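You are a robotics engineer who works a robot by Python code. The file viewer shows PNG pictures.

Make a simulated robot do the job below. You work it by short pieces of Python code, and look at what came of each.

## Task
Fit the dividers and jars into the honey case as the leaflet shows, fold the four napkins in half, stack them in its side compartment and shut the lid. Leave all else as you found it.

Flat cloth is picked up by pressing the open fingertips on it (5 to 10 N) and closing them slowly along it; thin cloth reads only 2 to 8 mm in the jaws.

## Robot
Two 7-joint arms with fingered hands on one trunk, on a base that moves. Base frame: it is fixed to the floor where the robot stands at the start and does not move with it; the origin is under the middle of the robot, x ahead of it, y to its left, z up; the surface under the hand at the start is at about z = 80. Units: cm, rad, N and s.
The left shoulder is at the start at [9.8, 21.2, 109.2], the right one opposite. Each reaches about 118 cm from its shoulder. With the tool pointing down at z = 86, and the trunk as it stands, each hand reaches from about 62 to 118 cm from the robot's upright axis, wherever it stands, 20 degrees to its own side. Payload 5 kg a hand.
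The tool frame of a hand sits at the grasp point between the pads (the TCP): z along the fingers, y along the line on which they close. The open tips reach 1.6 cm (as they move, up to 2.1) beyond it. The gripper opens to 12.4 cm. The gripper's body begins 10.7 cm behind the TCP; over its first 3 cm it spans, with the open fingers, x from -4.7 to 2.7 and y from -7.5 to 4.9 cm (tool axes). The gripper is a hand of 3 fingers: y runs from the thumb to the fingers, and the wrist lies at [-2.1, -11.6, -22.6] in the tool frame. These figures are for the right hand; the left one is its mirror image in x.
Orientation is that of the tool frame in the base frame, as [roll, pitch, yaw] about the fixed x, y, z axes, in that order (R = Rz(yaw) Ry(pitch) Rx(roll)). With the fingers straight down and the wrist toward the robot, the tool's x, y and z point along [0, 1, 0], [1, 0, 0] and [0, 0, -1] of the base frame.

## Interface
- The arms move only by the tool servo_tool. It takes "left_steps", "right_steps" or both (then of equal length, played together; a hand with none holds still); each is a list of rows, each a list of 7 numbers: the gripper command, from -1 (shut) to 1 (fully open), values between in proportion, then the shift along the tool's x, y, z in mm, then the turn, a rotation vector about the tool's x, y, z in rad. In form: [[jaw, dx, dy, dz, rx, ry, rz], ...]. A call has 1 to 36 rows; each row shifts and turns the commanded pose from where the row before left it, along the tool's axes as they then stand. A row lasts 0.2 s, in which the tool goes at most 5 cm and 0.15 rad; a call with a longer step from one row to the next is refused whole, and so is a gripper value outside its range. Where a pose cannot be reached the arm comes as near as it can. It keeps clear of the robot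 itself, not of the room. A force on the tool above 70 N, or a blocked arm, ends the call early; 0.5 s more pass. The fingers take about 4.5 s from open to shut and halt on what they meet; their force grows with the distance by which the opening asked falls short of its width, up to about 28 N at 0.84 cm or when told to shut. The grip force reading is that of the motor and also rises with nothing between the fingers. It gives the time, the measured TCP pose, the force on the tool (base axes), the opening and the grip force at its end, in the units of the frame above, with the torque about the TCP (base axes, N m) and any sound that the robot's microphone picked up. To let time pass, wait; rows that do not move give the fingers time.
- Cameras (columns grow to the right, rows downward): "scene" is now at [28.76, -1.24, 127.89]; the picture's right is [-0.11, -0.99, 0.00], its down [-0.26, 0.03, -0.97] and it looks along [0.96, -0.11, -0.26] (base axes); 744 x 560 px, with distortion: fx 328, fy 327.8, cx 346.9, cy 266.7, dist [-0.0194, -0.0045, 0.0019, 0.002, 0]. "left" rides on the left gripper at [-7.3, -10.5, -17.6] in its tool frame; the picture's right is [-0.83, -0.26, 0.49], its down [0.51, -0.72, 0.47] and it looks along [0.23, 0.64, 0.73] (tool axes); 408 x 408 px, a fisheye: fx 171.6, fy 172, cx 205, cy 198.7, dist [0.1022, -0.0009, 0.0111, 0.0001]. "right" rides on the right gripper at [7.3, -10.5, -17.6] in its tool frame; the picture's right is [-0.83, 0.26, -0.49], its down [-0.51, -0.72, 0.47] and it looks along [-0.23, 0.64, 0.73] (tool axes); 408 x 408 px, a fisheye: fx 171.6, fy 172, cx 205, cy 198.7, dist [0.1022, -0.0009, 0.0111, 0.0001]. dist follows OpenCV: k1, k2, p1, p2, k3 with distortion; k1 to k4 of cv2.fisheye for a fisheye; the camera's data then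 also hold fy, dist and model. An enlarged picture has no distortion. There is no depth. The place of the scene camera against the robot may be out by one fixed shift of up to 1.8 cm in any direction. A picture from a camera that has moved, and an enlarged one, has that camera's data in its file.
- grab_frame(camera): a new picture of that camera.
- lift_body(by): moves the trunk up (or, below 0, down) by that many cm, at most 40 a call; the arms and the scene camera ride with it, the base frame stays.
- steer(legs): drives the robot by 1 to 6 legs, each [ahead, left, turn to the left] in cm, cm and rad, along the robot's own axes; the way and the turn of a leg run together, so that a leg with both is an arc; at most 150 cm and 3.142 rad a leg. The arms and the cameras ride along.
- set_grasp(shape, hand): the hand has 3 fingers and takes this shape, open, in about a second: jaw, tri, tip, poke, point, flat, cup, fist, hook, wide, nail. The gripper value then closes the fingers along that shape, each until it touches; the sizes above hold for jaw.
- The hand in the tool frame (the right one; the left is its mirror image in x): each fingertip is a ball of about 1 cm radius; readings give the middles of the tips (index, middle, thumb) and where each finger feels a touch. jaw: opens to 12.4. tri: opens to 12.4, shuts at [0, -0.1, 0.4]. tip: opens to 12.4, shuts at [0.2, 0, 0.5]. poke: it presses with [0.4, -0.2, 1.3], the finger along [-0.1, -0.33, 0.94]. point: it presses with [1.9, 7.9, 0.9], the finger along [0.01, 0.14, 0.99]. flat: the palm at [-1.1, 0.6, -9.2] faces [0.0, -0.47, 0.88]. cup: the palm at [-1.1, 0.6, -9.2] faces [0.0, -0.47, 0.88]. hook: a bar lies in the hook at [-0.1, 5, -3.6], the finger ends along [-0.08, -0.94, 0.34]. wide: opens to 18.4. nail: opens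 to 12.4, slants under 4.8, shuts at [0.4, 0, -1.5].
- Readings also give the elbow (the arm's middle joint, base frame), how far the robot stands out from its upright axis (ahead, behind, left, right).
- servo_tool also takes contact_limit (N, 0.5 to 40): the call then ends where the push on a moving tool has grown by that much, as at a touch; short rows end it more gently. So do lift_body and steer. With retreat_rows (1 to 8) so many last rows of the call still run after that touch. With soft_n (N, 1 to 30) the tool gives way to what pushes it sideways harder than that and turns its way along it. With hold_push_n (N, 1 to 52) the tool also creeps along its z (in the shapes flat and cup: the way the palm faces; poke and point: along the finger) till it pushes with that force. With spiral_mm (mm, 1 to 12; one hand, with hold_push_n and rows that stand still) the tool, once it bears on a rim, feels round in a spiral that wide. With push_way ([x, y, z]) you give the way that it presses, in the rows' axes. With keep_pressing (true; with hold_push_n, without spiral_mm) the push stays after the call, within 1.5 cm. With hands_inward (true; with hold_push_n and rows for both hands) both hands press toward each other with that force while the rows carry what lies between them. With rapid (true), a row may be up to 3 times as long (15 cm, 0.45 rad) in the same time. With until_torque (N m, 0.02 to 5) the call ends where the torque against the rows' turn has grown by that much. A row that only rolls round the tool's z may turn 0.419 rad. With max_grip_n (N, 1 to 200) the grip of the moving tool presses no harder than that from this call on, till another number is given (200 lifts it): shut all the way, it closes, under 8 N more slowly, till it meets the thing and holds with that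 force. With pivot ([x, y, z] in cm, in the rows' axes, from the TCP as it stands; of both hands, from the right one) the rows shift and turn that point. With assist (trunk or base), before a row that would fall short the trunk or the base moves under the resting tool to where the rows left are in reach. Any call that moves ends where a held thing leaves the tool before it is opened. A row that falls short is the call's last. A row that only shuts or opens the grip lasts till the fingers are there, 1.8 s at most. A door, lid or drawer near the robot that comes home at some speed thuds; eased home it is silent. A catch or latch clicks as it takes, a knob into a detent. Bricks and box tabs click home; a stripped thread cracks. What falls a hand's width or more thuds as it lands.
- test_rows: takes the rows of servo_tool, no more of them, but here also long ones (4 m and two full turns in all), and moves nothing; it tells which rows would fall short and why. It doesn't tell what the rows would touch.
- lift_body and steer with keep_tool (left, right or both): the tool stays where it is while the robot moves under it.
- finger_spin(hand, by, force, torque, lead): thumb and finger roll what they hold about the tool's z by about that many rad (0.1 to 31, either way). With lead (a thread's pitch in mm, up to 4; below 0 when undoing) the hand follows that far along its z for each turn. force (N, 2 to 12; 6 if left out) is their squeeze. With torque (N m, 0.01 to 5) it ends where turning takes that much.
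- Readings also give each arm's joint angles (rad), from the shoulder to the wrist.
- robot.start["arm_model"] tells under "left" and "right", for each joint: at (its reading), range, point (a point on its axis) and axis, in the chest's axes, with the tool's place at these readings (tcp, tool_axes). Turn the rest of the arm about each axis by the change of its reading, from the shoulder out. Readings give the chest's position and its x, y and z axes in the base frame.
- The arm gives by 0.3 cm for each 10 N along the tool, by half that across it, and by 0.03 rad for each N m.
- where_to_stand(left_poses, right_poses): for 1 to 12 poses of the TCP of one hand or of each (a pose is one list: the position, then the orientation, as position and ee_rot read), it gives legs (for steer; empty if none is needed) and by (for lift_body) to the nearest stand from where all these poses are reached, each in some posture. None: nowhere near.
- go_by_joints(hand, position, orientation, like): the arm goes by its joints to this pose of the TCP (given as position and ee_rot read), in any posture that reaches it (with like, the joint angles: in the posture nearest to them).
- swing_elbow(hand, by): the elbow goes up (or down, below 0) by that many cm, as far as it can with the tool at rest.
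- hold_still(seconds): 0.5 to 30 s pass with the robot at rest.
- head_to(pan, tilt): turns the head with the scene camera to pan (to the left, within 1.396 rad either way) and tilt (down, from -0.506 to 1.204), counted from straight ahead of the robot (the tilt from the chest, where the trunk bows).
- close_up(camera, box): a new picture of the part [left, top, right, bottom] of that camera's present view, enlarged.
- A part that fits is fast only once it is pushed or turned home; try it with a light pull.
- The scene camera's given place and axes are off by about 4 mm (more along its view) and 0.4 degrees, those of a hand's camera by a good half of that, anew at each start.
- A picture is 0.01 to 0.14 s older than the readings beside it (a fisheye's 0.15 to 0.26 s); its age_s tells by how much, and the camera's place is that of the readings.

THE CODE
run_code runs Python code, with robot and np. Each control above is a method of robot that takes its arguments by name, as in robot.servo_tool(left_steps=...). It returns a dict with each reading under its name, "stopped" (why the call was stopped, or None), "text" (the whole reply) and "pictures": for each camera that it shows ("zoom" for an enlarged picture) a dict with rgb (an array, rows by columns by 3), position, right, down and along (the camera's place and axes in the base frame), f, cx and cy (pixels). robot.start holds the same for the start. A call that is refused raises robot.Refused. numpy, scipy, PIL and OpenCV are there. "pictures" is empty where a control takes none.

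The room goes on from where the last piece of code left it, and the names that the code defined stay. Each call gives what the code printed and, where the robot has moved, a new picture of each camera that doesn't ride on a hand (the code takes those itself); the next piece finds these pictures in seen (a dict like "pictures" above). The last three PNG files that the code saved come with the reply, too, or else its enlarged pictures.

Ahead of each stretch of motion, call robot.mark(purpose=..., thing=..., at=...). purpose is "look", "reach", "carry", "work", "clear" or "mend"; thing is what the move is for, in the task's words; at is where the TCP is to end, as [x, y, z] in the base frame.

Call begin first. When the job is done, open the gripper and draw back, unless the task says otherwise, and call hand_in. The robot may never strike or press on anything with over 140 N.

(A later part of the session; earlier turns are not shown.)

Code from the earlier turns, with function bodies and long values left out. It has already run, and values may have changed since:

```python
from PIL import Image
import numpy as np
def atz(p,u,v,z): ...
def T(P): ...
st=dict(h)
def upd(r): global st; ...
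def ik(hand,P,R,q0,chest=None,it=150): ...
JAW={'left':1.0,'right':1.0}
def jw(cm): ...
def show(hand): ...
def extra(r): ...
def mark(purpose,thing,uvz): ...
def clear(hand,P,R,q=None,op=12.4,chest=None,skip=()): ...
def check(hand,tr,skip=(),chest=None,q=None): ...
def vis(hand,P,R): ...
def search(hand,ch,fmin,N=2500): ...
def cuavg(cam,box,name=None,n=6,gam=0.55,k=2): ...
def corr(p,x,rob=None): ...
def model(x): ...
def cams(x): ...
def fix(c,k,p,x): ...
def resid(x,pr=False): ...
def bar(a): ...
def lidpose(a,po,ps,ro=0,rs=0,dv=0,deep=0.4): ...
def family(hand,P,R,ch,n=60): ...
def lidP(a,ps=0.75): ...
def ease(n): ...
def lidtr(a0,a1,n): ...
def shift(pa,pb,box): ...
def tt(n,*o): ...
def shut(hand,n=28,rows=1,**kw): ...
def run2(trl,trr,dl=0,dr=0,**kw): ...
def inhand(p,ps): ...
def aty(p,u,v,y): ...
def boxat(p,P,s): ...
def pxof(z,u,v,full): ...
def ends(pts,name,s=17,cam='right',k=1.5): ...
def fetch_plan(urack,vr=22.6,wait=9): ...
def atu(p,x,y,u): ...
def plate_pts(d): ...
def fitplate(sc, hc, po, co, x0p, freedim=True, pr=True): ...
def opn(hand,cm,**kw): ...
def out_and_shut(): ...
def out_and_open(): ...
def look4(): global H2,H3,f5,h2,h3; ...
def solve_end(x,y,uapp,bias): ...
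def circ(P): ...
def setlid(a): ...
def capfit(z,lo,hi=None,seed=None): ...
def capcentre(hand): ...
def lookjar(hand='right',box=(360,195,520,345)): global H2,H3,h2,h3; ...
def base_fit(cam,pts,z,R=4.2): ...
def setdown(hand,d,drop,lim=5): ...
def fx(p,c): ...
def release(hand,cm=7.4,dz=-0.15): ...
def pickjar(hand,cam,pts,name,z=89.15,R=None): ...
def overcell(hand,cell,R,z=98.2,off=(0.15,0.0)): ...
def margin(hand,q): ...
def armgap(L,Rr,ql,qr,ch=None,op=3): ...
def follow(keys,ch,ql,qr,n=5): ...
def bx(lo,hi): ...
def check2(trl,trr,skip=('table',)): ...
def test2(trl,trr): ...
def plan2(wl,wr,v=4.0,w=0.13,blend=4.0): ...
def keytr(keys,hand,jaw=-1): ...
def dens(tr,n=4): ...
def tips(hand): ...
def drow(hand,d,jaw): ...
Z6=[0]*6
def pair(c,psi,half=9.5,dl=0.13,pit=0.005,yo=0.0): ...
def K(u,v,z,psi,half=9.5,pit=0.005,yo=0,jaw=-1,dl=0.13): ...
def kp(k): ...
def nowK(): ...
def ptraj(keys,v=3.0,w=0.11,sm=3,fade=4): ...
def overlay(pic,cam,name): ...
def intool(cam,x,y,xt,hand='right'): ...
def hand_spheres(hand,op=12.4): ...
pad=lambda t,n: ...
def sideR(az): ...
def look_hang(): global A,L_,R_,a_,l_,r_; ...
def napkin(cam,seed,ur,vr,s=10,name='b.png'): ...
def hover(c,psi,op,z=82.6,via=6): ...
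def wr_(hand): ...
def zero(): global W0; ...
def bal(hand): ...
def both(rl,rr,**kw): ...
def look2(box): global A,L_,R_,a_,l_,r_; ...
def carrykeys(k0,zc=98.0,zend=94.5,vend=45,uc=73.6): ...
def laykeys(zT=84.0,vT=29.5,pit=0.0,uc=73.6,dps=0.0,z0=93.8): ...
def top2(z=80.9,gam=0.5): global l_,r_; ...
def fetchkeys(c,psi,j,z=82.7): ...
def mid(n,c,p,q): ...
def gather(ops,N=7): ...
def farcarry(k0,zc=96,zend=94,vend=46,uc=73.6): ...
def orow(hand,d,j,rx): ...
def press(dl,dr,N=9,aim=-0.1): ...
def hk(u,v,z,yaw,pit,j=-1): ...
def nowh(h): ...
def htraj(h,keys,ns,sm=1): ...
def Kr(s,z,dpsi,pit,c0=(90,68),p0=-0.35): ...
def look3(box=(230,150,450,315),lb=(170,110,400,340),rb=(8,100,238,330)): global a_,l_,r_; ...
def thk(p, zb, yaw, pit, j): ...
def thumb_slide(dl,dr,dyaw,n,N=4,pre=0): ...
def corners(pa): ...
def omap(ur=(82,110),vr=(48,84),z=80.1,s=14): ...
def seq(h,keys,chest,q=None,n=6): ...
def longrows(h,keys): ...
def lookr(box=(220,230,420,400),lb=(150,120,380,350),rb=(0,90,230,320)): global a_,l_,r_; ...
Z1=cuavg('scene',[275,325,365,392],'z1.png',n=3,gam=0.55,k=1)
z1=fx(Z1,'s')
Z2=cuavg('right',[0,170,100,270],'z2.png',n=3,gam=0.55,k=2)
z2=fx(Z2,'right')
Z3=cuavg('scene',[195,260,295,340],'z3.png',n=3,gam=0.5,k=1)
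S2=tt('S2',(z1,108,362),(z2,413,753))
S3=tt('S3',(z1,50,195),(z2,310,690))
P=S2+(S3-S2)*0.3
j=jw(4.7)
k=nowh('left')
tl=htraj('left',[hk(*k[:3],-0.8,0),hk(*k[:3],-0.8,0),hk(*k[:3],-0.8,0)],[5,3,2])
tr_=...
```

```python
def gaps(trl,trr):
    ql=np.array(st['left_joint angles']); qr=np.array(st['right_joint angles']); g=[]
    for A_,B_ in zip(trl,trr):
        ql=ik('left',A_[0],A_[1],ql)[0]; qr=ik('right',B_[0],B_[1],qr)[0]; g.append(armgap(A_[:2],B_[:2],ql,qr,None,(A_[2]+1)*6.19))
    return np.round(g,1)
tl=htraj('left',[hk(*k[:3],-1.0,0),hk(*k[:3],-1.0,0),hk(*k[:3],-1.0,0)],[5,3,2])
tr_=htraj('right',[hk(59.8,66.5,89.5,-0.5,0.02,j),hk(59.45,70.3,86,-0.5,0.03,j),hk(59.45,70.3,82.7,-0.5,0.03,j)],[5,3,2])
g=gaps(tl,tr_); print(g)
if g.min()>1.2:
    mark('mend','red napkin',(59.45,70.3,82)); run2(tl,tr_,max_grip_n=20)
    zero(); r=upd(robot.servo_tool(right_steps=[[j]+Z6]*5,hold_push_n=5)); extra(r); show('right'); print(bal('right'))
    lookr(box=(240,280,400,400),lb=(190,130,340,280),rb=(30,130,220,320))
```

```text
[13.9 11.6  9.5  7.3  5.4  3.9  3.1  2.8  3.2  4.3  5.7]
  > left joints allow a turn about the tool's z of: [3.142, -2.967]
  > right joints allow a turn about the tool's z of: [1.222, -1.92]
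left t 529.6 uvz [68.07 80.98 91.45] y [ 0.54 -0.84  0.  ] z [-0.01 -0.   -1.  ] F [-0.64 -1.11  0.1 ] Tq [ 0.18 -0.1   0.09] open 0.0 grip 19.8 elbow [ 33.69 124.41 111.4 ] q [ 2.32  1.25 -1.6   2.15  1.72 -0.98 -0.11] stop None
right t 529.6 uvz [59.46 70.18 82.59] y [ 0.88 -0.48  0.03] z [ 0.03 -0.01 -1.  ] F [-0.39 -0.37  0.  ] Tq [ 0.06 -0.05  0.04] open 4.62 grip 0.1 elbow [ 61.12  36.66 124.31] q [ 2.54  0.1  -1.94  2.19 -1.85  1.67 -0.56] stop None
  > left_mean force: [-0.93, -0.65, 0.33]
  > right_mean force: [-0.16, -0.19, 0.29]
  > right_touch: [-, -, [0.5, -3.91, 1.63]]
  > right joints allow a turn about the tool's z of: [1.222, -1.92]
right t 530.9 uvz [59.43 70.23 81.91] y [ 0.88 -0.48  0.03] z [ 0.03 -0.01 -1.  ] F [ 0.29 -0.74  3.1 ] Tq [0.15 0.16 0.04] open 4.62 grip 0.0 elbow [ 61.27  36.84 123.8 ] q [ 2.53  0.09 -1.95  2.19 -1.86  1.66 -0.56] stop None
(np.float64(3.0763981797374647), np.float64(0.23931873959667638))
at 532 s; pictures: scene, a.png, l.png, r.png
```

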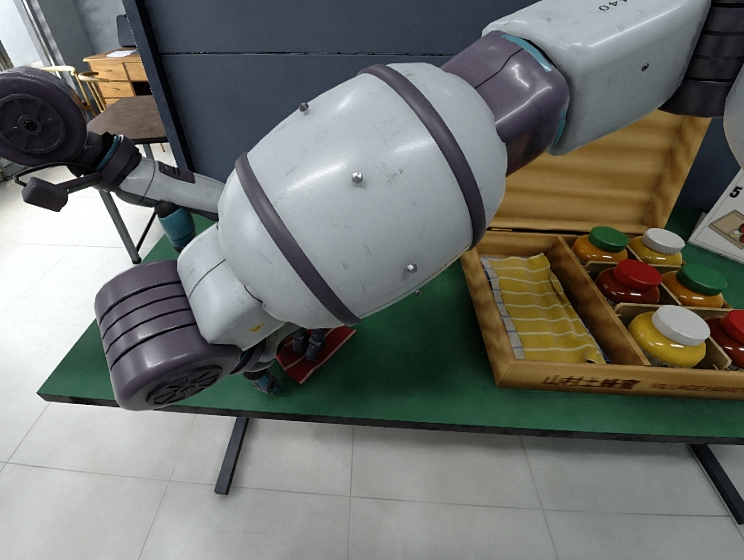

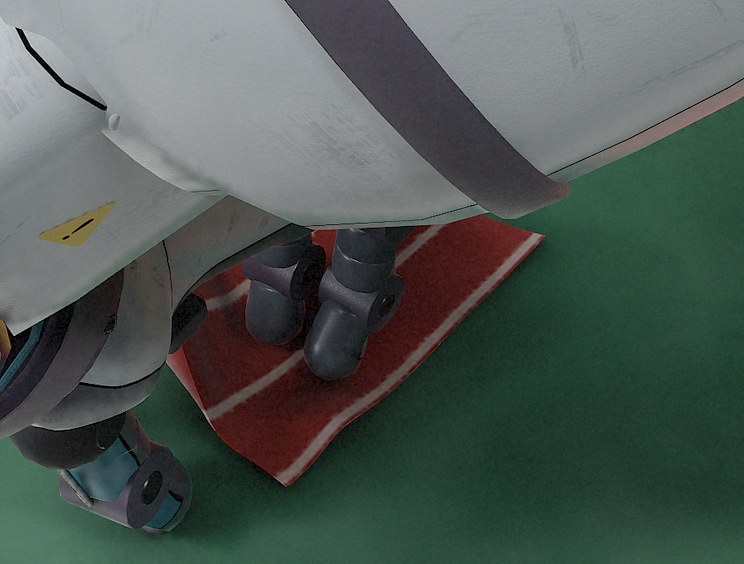

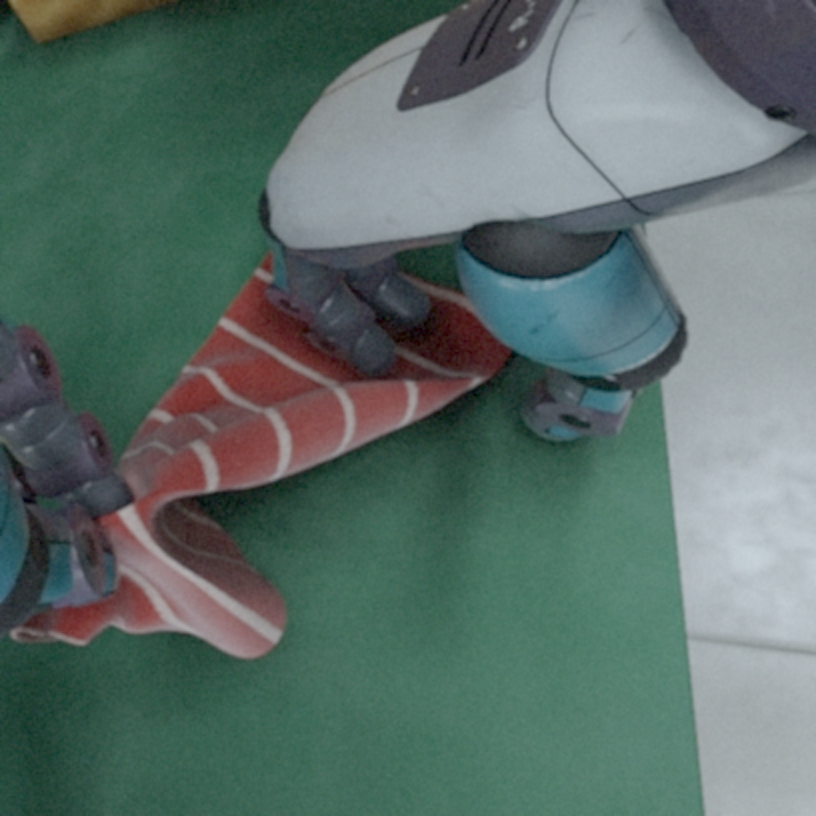

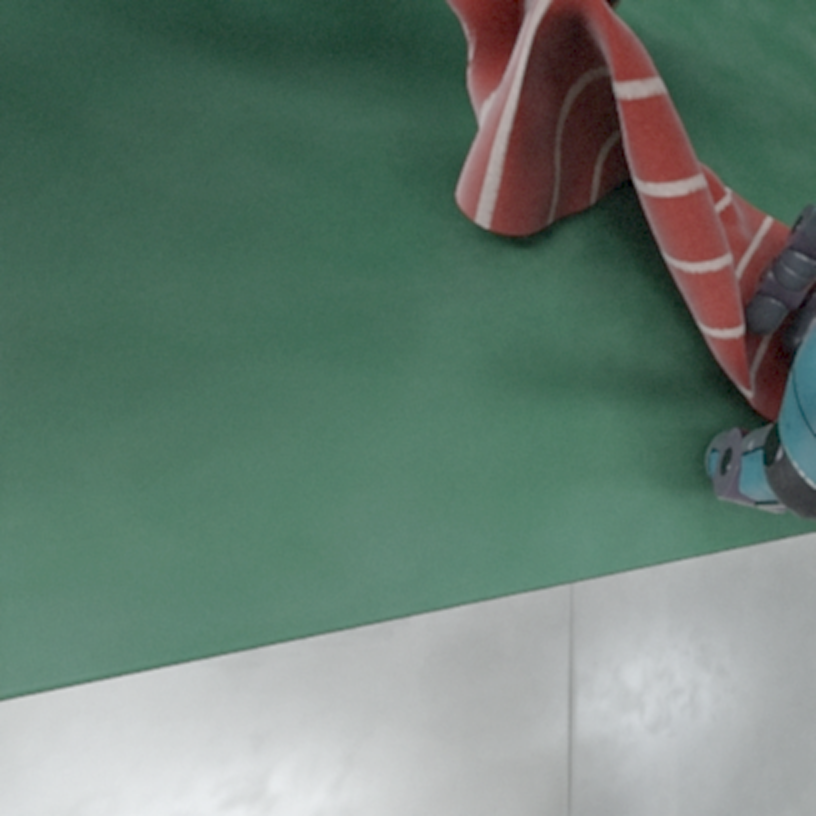

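```python
r=upd(robot.servo_tool(right_steps=[[-1]+Z6]*2,hold_push_n=5,max_grip_n=20)); JAW['right']=-1; extra(r); show('right')
tl=htraj('left',[hk(69.6,82,93,-1.0,0),hk(74.5,80.5,97,-0.92,0),hk(85,75.5,97,-0.85,0)],[3,4,5])
tr_=htraj('right',[hk(59.8,69.5,88.5,-0.45,0.01),hk(64.6,66.9,97,-0.36,0),hk(75.2,61.8,97.6,-0.36,0)],[3,4,5])
g=gaps(tl,tr_); print(g,[round(float(np.linalg.norm(a[0]-b[0])),1) for a,b in zip(tl,tr_)])
if g.min()>1.0:
    mark('mend','red napkin',(80,68.5,97)); run2(tl,tr_,max_grip_n=20)
    lookr(box=(200,150,440,340),lb=(170,110,380,320),rb=(30,110,240,320))
```

```text
> left_mean force: [-1.3, -0.97, -0.48]
  > right_mean force: [-0.35, 0.55, 3.91]
  > right_touch: [-, -, [0.14, -1.8, 1.69]]
  > right joints allow a turn about the tool's z of: [1.222, -1.92]
right t 538.8 uvz [59.44 70.25 81.96] y [ 0.88 -0.48  0.03] z [ 0.03 -0.01 -1.  ] F [-0.09 -0.04  3.7 ] Tq [0.09 0.01 0.03] open 0.0 grip 19.7 elbow [ 61.3   37.07 123.9 ] q [ 2.54  0.09 -1.95  2.19 -1.86  1.67 -0.55] stop None
[6.5 5.4 4.7 4.3 4.  3.8 3.8 3.9 3.8 3.7 3.5 3.4 3.2] [16.7, 16.4, 16.4, 16.4, 16.5, 16.5, 16.6, 16.8, 16.8, 16.8, 16.8, 16.8, 16.9]
  > left joints allow a turn about the tool's z of: [2.793, -1.571]
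  > right joints allow a turn about the tool's z of: [4.712, -1.396]
left t 541.9 uvz [84.97 75.48 97.08] y [ 0.66 -0.75  0.  ] z [ 0.01  0.01 -1.  ] F [-0.7  -1.24 -0.3 ] Tq [ 0.18 -0.1   0.09] open 0.0 grip 20.1 elbow [ 46.97 115.74 115.02] q [ 2.39  0.91 -1.6   1.75  1.71 -1.02 -0.01] stop None
right t 541.9 uvz [75.19 61.83 97.43] y [ 0.94 -0.35  0.  ] z [ 0. -0. -1.] F [-0.37 -0.15 -0.2 ] Tq [ 0.03 -0.05  0.  ] open 0.0 grip 20.2 elbow [ 56.06  21.14 128.81] q [ 2.68  0.43 -1.85  2.   -1.82  1.54 -1.23] stop None
at 543 s; pictures: scene, a.png, l.png, r.png
```

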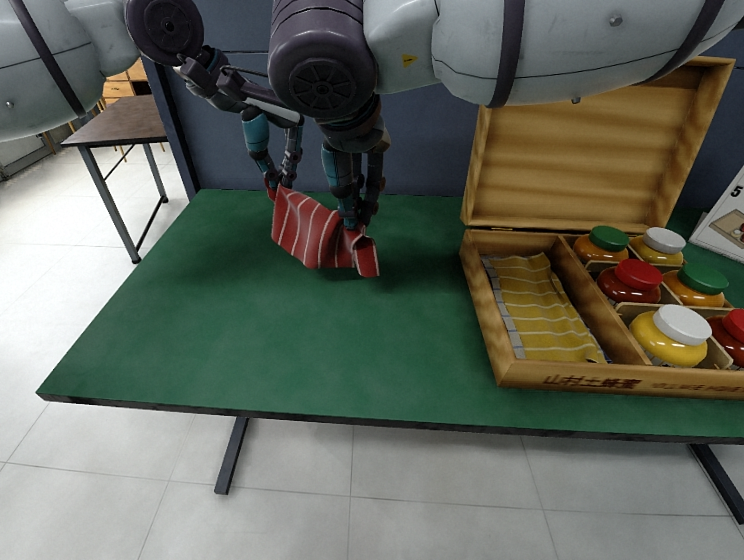

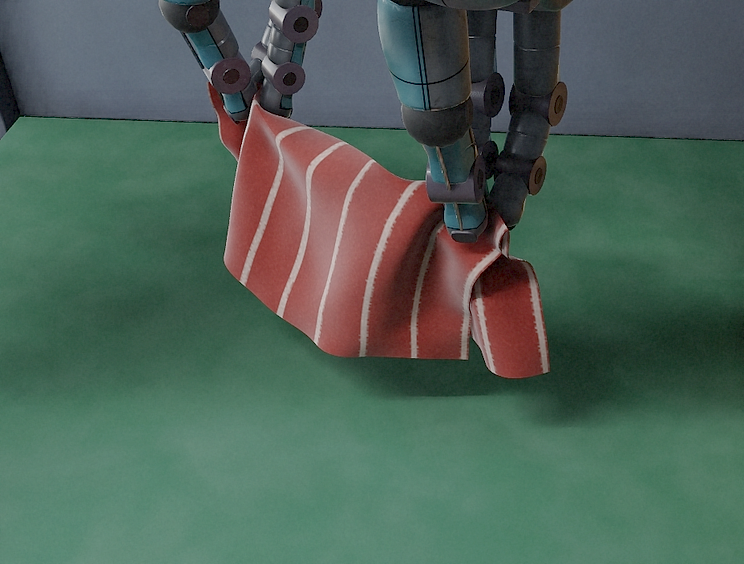

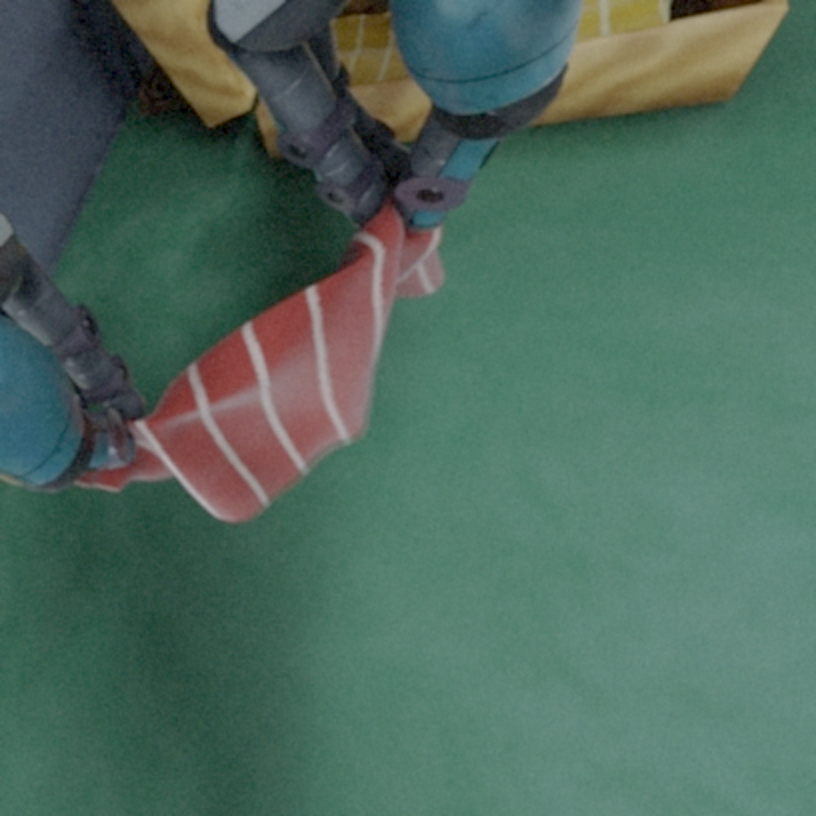

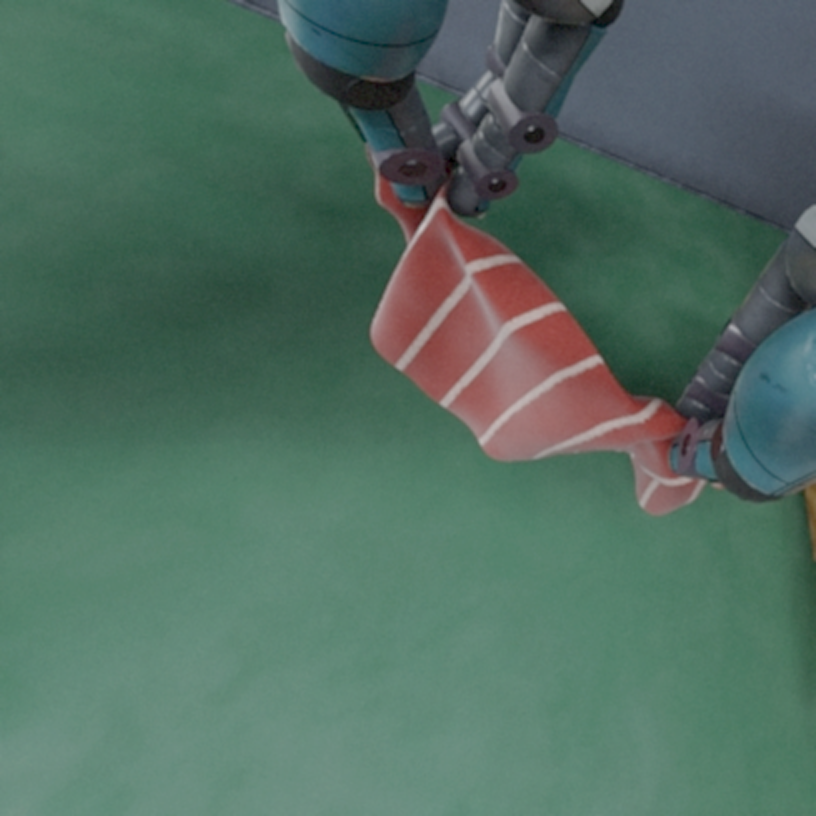

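```python
RB=np.array([0,0,0.5]); k0=nowK(); print(k0)
tl,tr_=ptraj([K(k0[0]+2,k0[1]-1,97.5,k0[3],9.05,0.005,0,-1,0.15)],v=0.7,w=0.04); g=gaps(tl,tr_); print(g)
run2(tl,tr_,max_grip_n=20); lookr(box=(220,160,420,310),lb=(170,110,380,320),rb=(30,110,240,320))
```

```text
[80.08 68.66 97.   -0.62  8.39  0.    0.02 -1.    0.25]
[3.  3.  2.8 2.6 2.5 2.3 2.2]
  > left joints allow a turn about the tool's z of: [2.793, -1.571]
  > right joints allow a turn about the tool's z of: [4.538, -1.396]
left t 548.4 uvz [87.41 74.99 97.42] y [ 0.71 -0.7   0.  ] z [ 0. -0. -1.] F [-1.03 -1.48  0.  ] Tq [ 0.15 -0.1   0.09] open 0.0 grip 19.8 elbow [ 48.2  114.52 115.31] q [ 2.38  0.87 -1.6   1.7   1.67 -1.02  0.06] stop None
right t 548.4 uvz [76.89 60.21 97.98] y [ 0.89 -0.45  0.  ] z [-0.   -0.01 -1.  ] F [ 0.21  0.3  -0.1 ] Tq [ 0.04 -0.01  0.  ] open 0.0 grip 19.8 elbow [ 55.95  21.41 129.41] q [ 2.68  0.42 -1.87  1.96 -1.79  1.58 -1.18] stop None
at 550 s; pictures: scene, a.png, l.png, r.png
```

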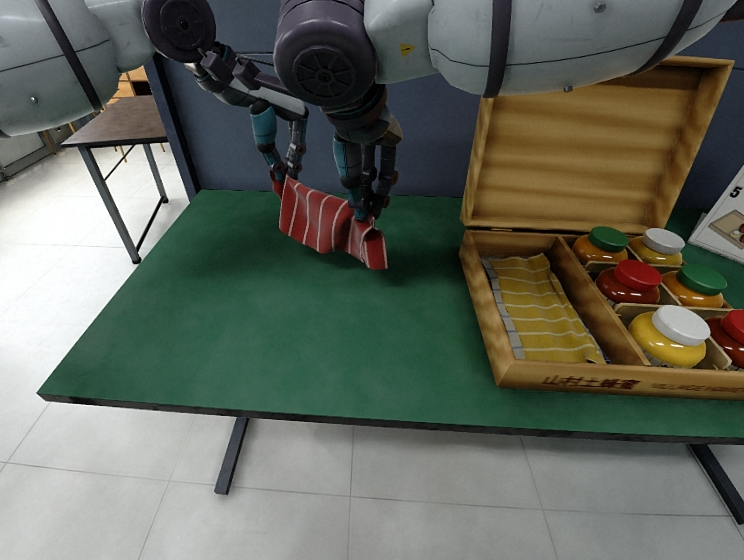

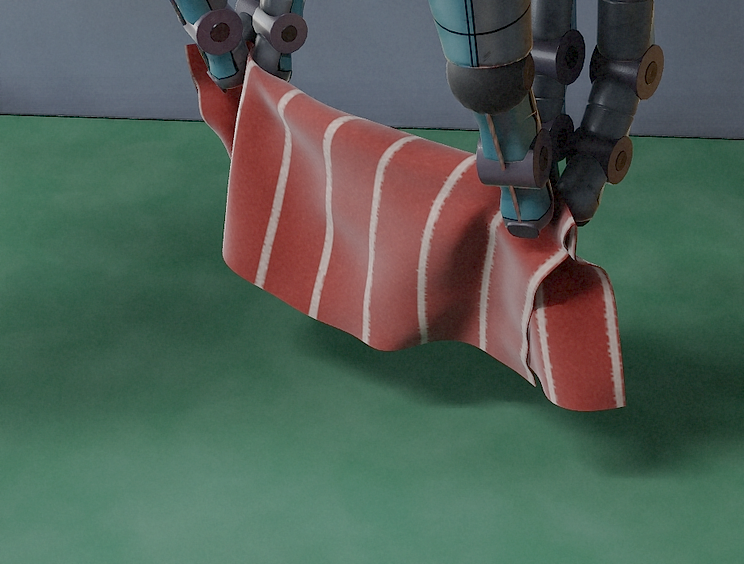

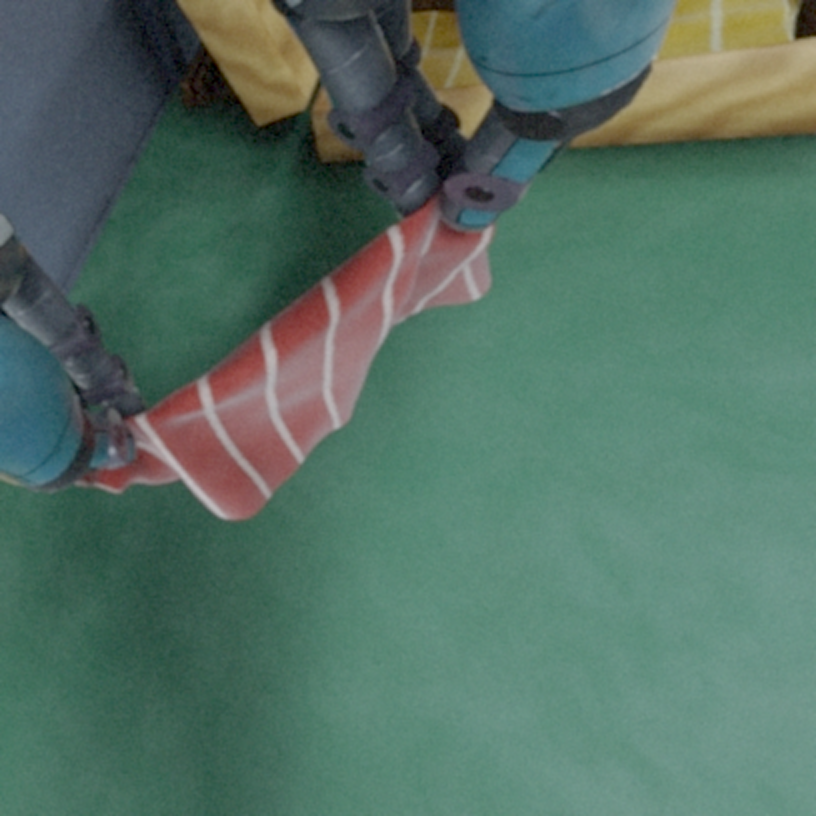

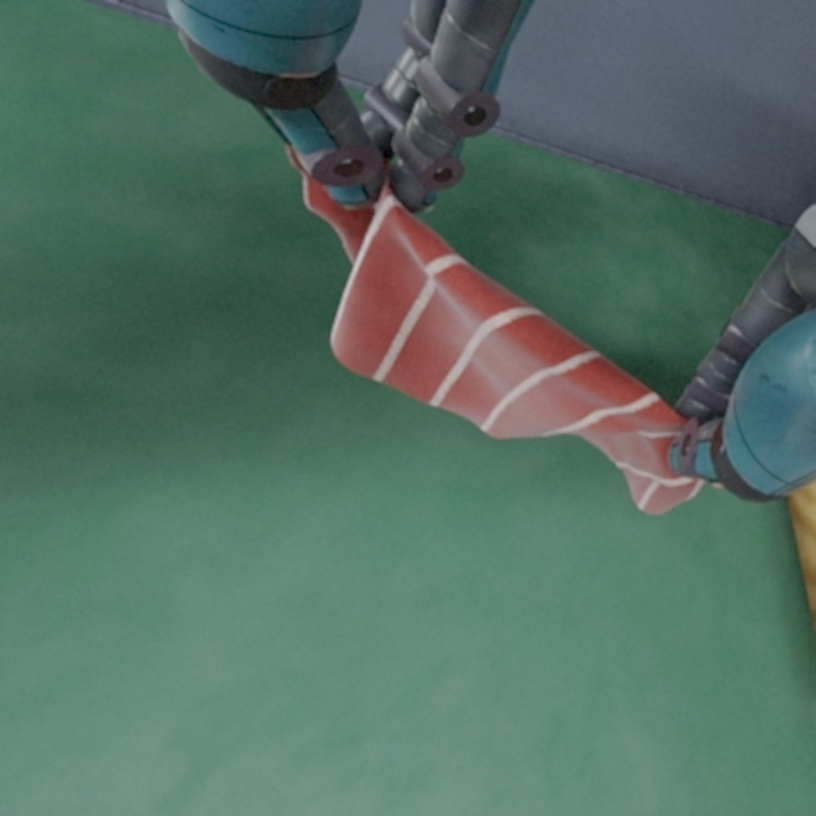

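```python
psi=-0.62; n_=np.array([np.cos(psi),np.sin(psi)]); lv=np.array([-n_[1],n_[0]])
C=[((84,78),94.3,96.3,0.0),((82,73.2),89.8,92.6,0.03),((84.3,70.2),86.6,88.2,0.08),((88.5,67.2),84,84.7,0.12),((91.5,65.1),82.8,83.3,0.12)]
kl=[];kr=[]
for c,zl,zr,pit in C:
    h=np.sqrt(18.0**2-(zr-0.5-zl)**2)/2
    kl.append(hk(*(np.array(c)+h*lv),zl,psi-0.15,pit)); kr.append(hk(*(np.array(c)-h*lv),zr,psi+0.15,pit))
ns=[4,4,3,3,3]; tl=htraj('left',kl,ns); tr_=htraj('right',kr,ns); g=gaps(tl,tr_); print(g)
if g.min()>0.8:
    mark('mend','red napkin',(91.5,65.1,82.8)); run2(tl,tr_,max_grip_n=20); look3(box=(230,170,430,320),lb=(170,110,400,340),rb=(8,100,238,330))
```

```text
[2.2 2.2 2.2 2.3 2.3 2.4 2.5 2.6 2.6 2.6 2.6 2.7 2.7 2.7 2.7 2.7 2.7 2.7]
  > left joints allow a turn about the tool's z of: [2.618, -1.745]
  > right joints allow a turn about the tool's z of: [4.538, -1.396]
left t 553.6 uvz [96.62 72.43 82.84] y [ 0.71 -0.69  0.12] z [ 0.08 -0.08 -0.99] F [-0.42 -1.13 -0.1 ] Tq [ 0.16 -0.05  0.09] open 0.0 grip 20.1 elbow [ 52.71 110.16 107.9 ] q [ 2.17  0.75 -1.64  1.48  1.61 -0.72 -0.07] stop None
right t 553.6 uvz [86.16 57.88 83.35] y [ 0.88 -0.45  0.12] z [ 0.11 -0.05 -0.99] F [-0.2   0.24 -0.1 ] Tq [ 0.01 -0.04 -0.01] open 0.0 grip 19.6 elbow [ 59.65  23.73 121.9 ] q [ 2.51  0.37 -2.07  1.82 -2.1   1.42 -1.11] stop None
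at 555 s; pictures: scene, a.png, l.png, r.png
```

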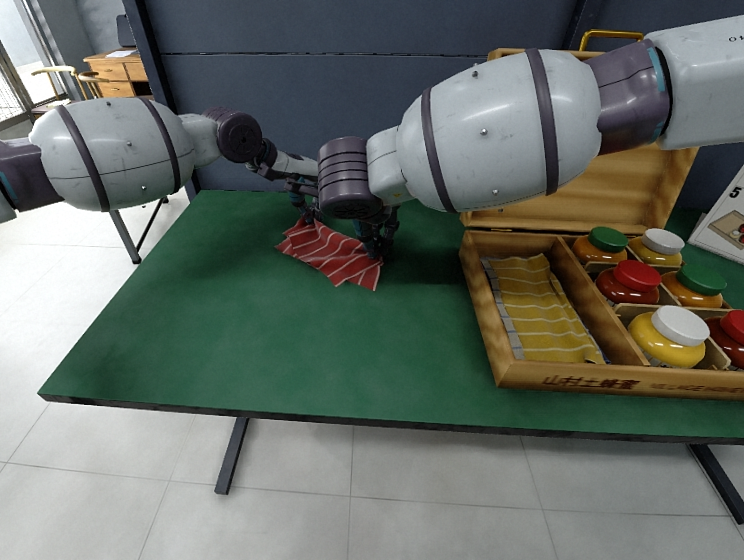

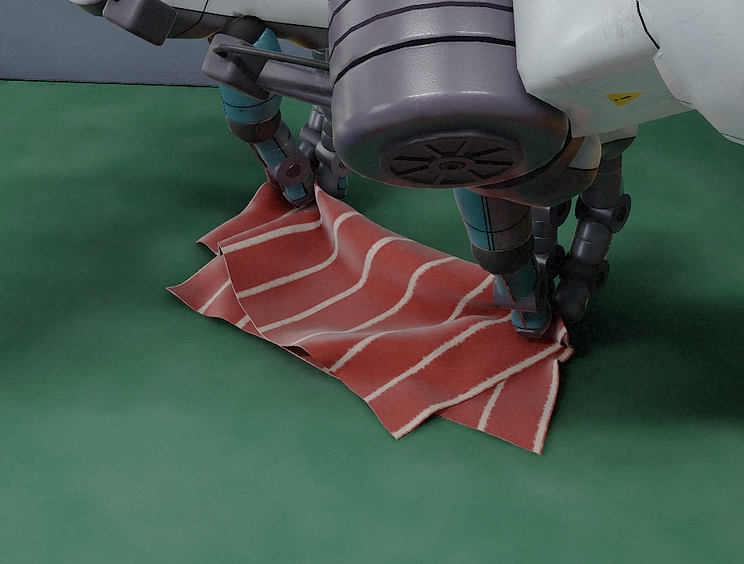

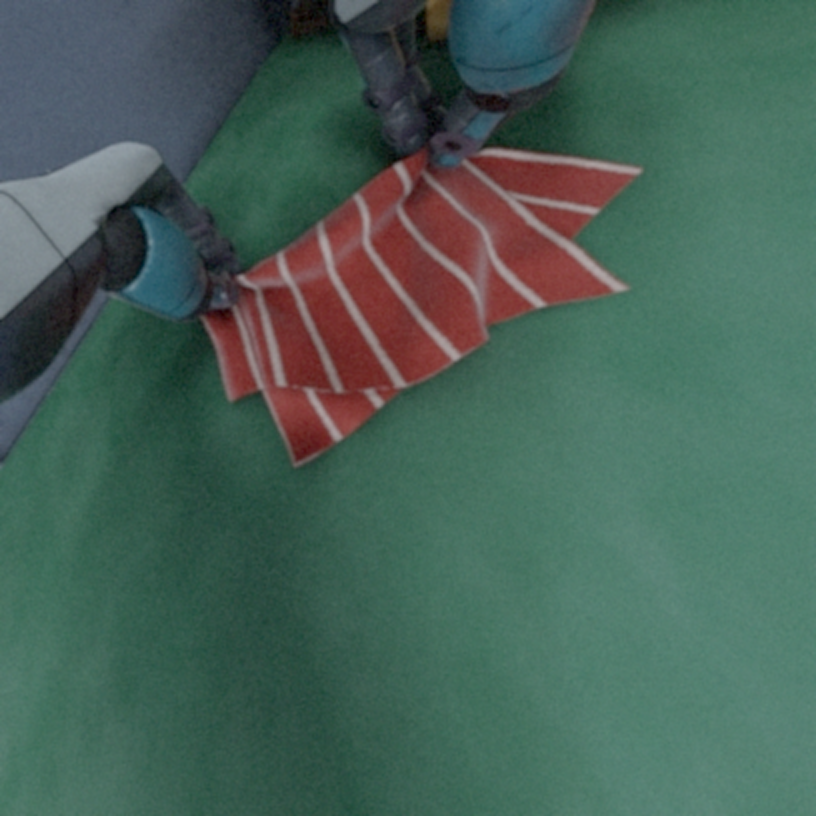

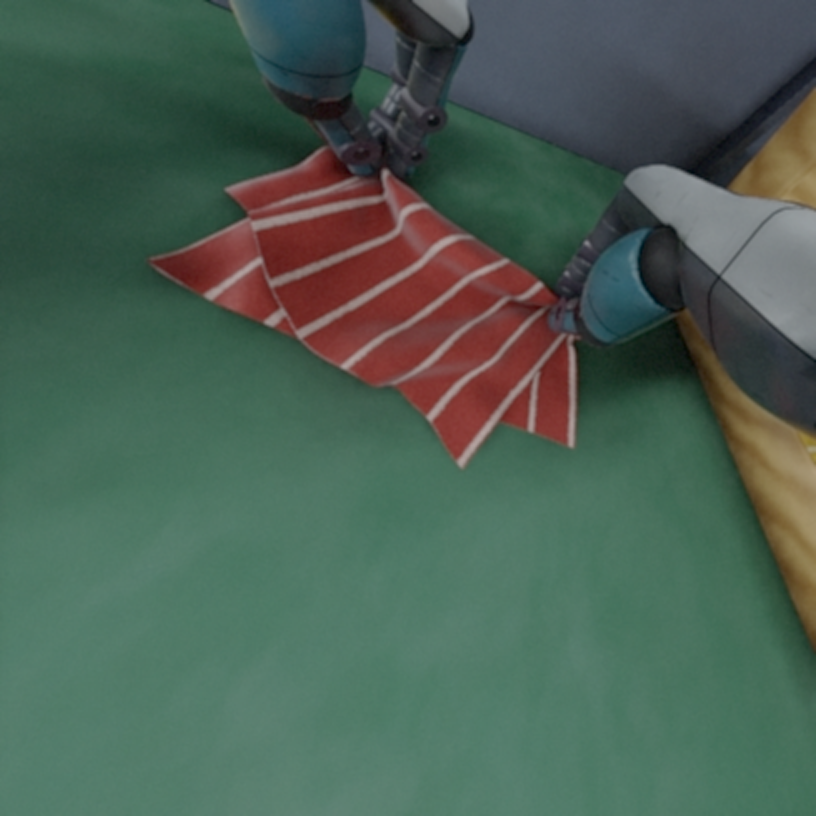

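```python
j=jw(7.5)
both([orow('left',(0,0,0.2),jw(2.5),0),orow('left',(0,0,1.5),jw(5),-0.04),orow('left',(0,0,1.3),j,-0.04)]+[[j]+Z6]*2,
     [orow('right',(0,0,0.2),jw(2.5),0),orow('right',(0,0,1.5),jw(5),-0.04),orow('right',(0,0,1.3),j,-0.04)]+[[j]+Z6]*2)
look3(box=(240,190,420,320)); omap(ur=(72,104),vr=(48,84))
Image.open('a.png').save('a2.png')
```

```text
> left_mean force: [-1.08, -0.94, 0.33]
  > right_mean force: [-0.3, -0.32, 0.04]
  > left joints allow a turn about the tool's z of: [2.618, -3.142]
  > right joints allow a turn about the tool's z of: [4.538, -1.396]
left t 560.1 uvz [96.59 72.45 85.82] y [ 0.7  -0.68  0.2 ] z [ 0.14 -0.14 -0.98] F [-0.57 -1.3   0.4 ] Tq [ 0.2  -0.08  0.16] open 4.18 grip 0.1 elbow [ 51.45 111.71 108.  ] q [ 2.16  0.79 -1.6   1.52  1.6  -0.67 -0.06] stop None
right t 560.1 uvz [86.16 57.91 86.3 ] y [ 0.87 -0.44  0.2 ] z [ 0.18 -0.09 -0.98] F [-0.26 -0.43 -0.1 ] Tq [ 0.06 -0.04  0.04] open 4.42 grip 0.1 elbow [ 59.26  24.21 123.69] q [ 2.55  0.36 -2.07  1.85 -2.14  1.47 -1.08] stop None
at 560 s; pictures: scene, r.png, o.png, a2.png
```

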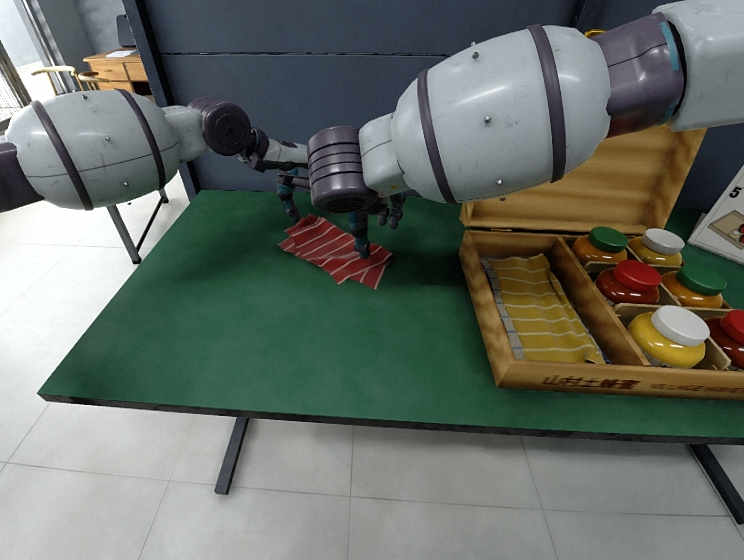

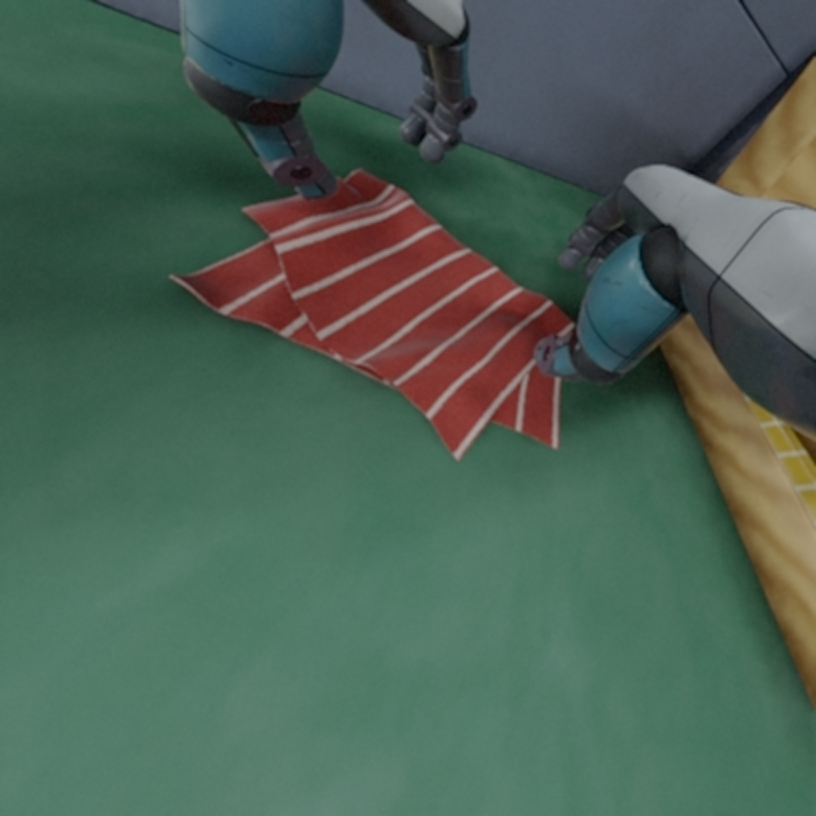

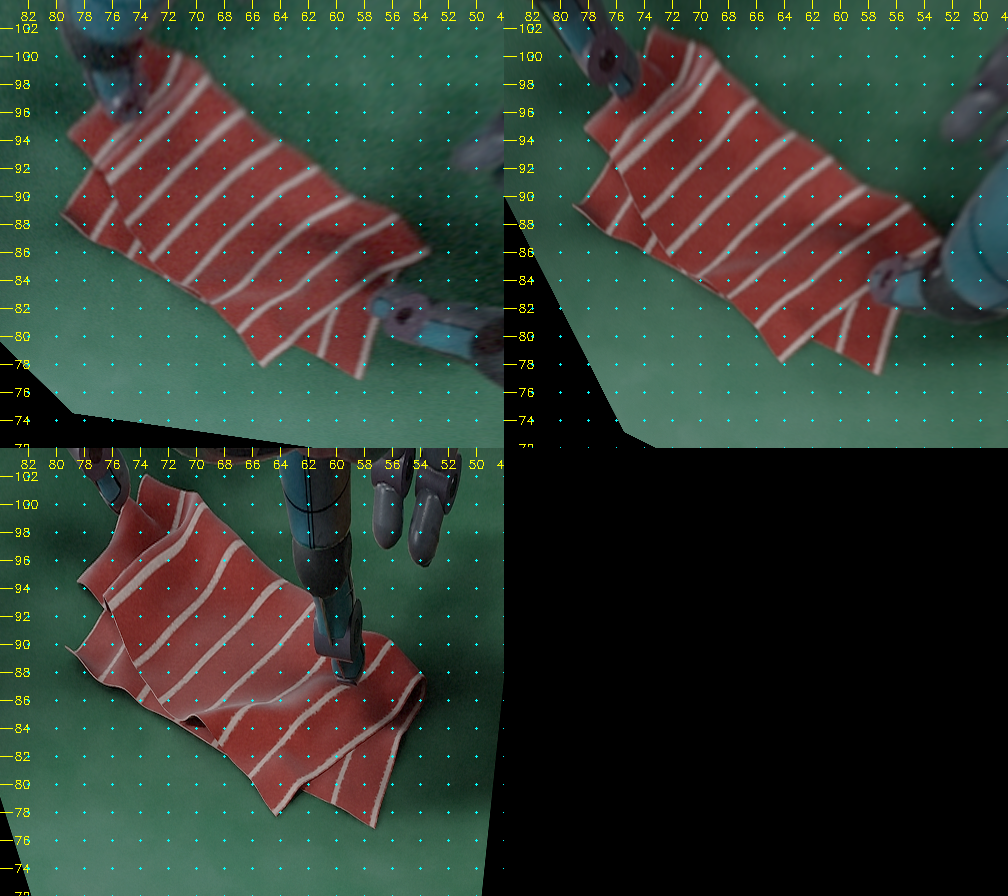

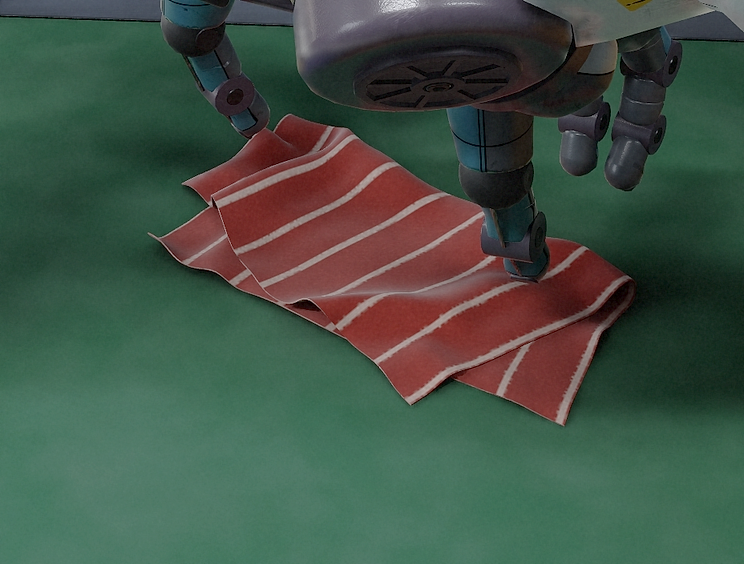

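```python
j=jw(7.5)
tl=htraj('left',[thk((95.1,76.2),82.6,-0.9,0.28,j),thk((95.1,76.3),80.9,-0.92,0.28,j)],[3,2])
tr_=htraj('right',[thk((82.8,63.2),83.3,-0.58,0.28,j),thk((82.7,63.7),81.5,-0.6,0.28,j)],[3,2])
g=gaps(tl,tr_); print(g)
if g.min()>0.8:
    mark('mend','red napkin',(89,66,82.8)); run2(tl,tr_); look3(box=(240,190,420,320))
    print([T(t).round(1) for t in tips('left')],[T(t).round(1) for t in tips('right')])
```

```text
[3.  2.7 2.5 2.3 2.2 2. ]
  > left joints allow a turn about the tool's z of: [2.443, -0.175]
  > right joints allow a turn about the tool's z of: [4.363, -1.571]
left t 562.0 uvz [97.82 72.8  83.67] y [ 0.58 -0.76  0.27] z [ 0.16 -0.22 -0.96] F [-0.42 -1.67  0.3 ] Tq [ 0.24 -0.04  0.16] open 7.38 grip 0.1 elbow [ 51.5  111.32 104.2 ] q [ 2.05  0.78 -1.49  1.42  1.84 -0.66 -0.47] stop None
right t 562.0 uvz [86.37 61.18 84.27] y [ 0.79 -0.54  0.28] z [ 0.23 -0.15 -0.96] F [-0.34 -0.24  0.1 ] Tq [ 0.04 -0.02  0.02] open 7.24 grip 0.1 elbow [ 61.3   30.49 121.89] q [ 2.5   0.23 -2.08  1.77 -2.14  1.61 -0.93] stop None
[array([100. ,  68.6,  84.6]), array([101.9,  70.1,  84.5]), array([95.1, 76.4, 82. ])] [array([90.6, 59.3, 85.2]), array([89.2, 57.3, 85.2]), array([82.7, 63.7, 82.7])]
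at 562 s; pictures: scene, a.png, l.png, r.png
```

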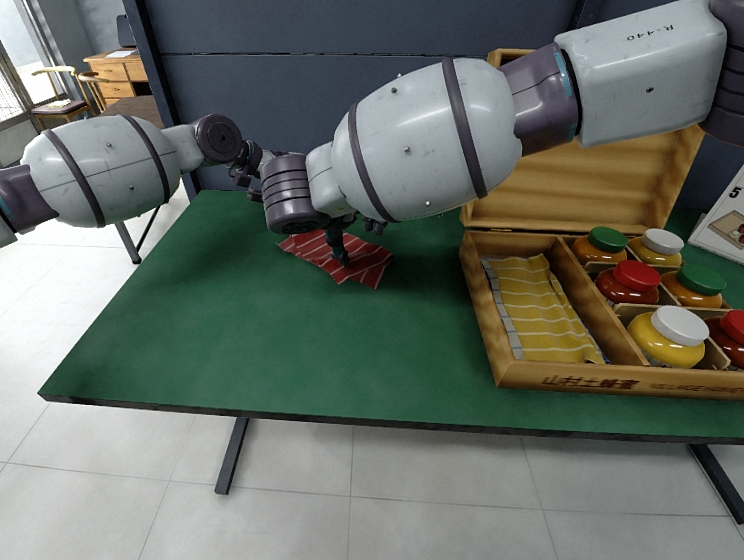

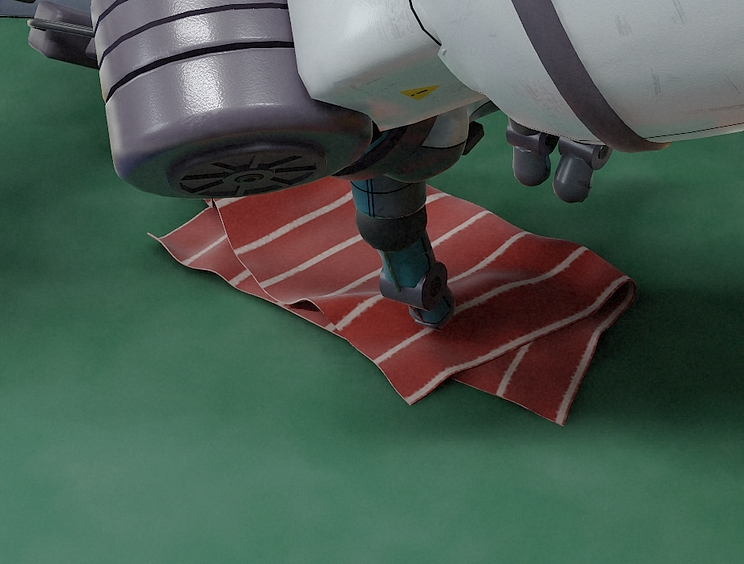

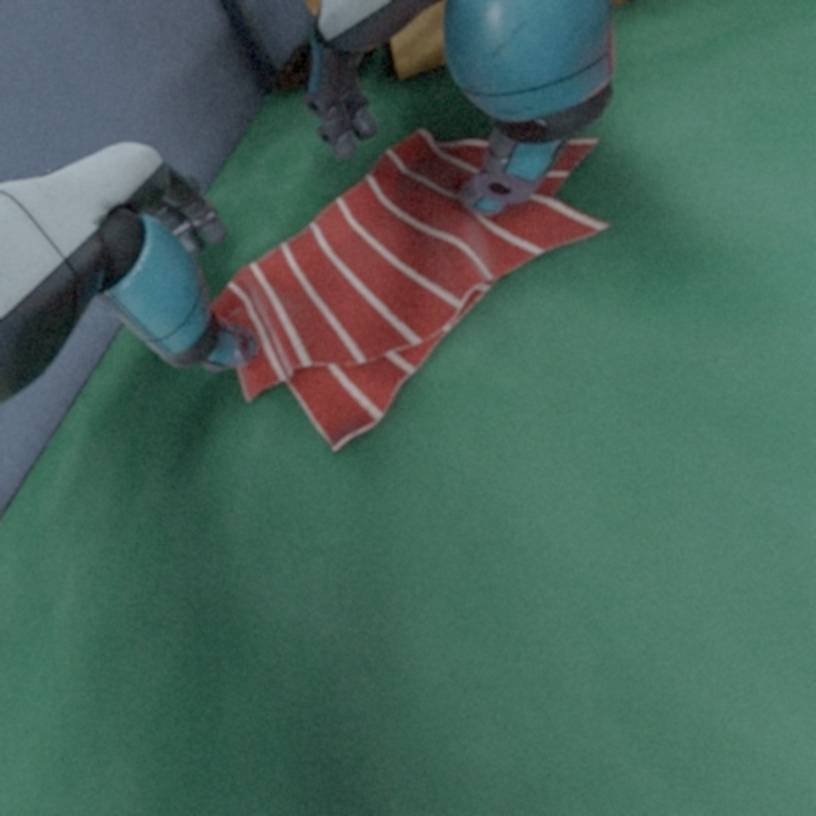

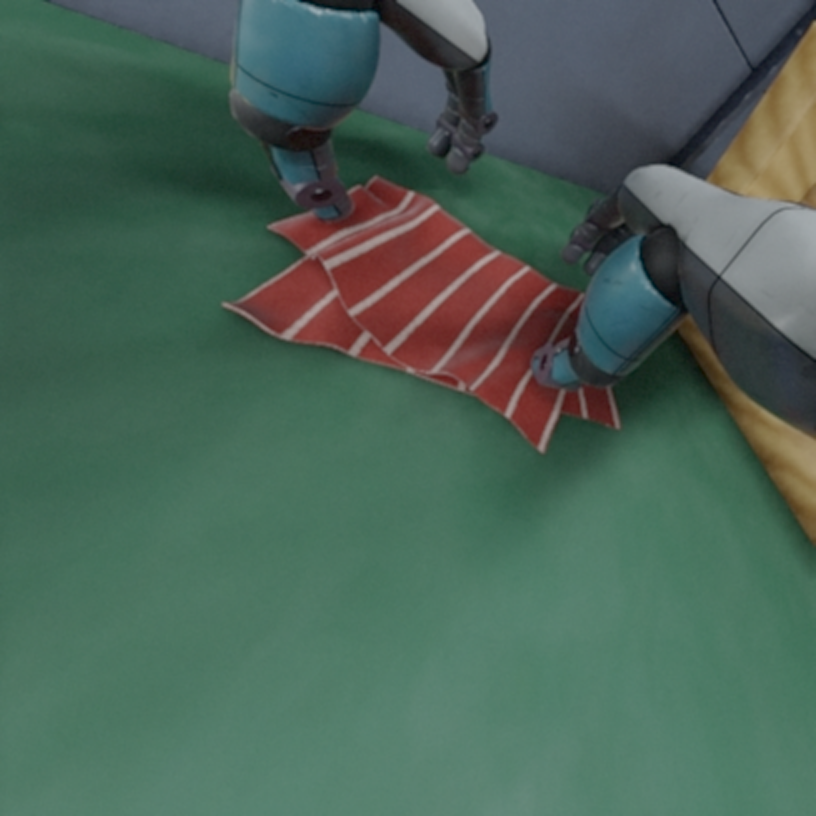

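```python
thumb_slide((-3.2,0.8),(-0.9,-3.1),0.2,8,N=3.5,pre=5); look3(box=(240,190,420,320)); omap(ur=(72,104),vr=(48,84))
print([T(t).round(1) for t in tips('left')],[T(t).round(1) for t in tips('right')])
Image.open('a.png').save('a2.png')
```

```text
> left joints allow a turn about the tool's z of: [2.793, 0.0]
  > right joints allow a turn about the tool's z of: [4.538, -1.396]
left t 565.1 uvz [95.47 73.91 82.61] y [ 0.72 -0.63  0.28] z [ 0.21 -0.18 -0.96] F [ 2.51 -2.02  5.9 ] Tq [0.33 0.09 0.08] open 7.38 grip 0.0 elbow [ 49.14 114.04 106.01] q [ 2.1   0.85 -1.61  1.6   1.47 -0.54  0.04] stop None
right t 565.1 uvz [86.2  58.77 83.22] y [ 0.88 -0.38  0.27] z [ 0.26 -0.1  -0.96] F [0.27 1.5  3.7 ] Tq [ 0.13  0.13 -0.08] open 7.38 grip 0.1 elbow [ 60.05  25.4  122.32] q [ 2.52  0.33 -2.12  1.88 -2.28  1.45 -1.02] stop None
[array([98.5, 70.3, 83.5]), array([100. ,  72. ,  83.5]), array([92.1, 76.9, 81. ])] [array([90.7, 57.8, 84.1]), array([89.7, 55.5, 84.1]), array([82.1, 60.5, 81.6])]
at 565 s; pictures: scene, r.png, o.png, a2.png
```

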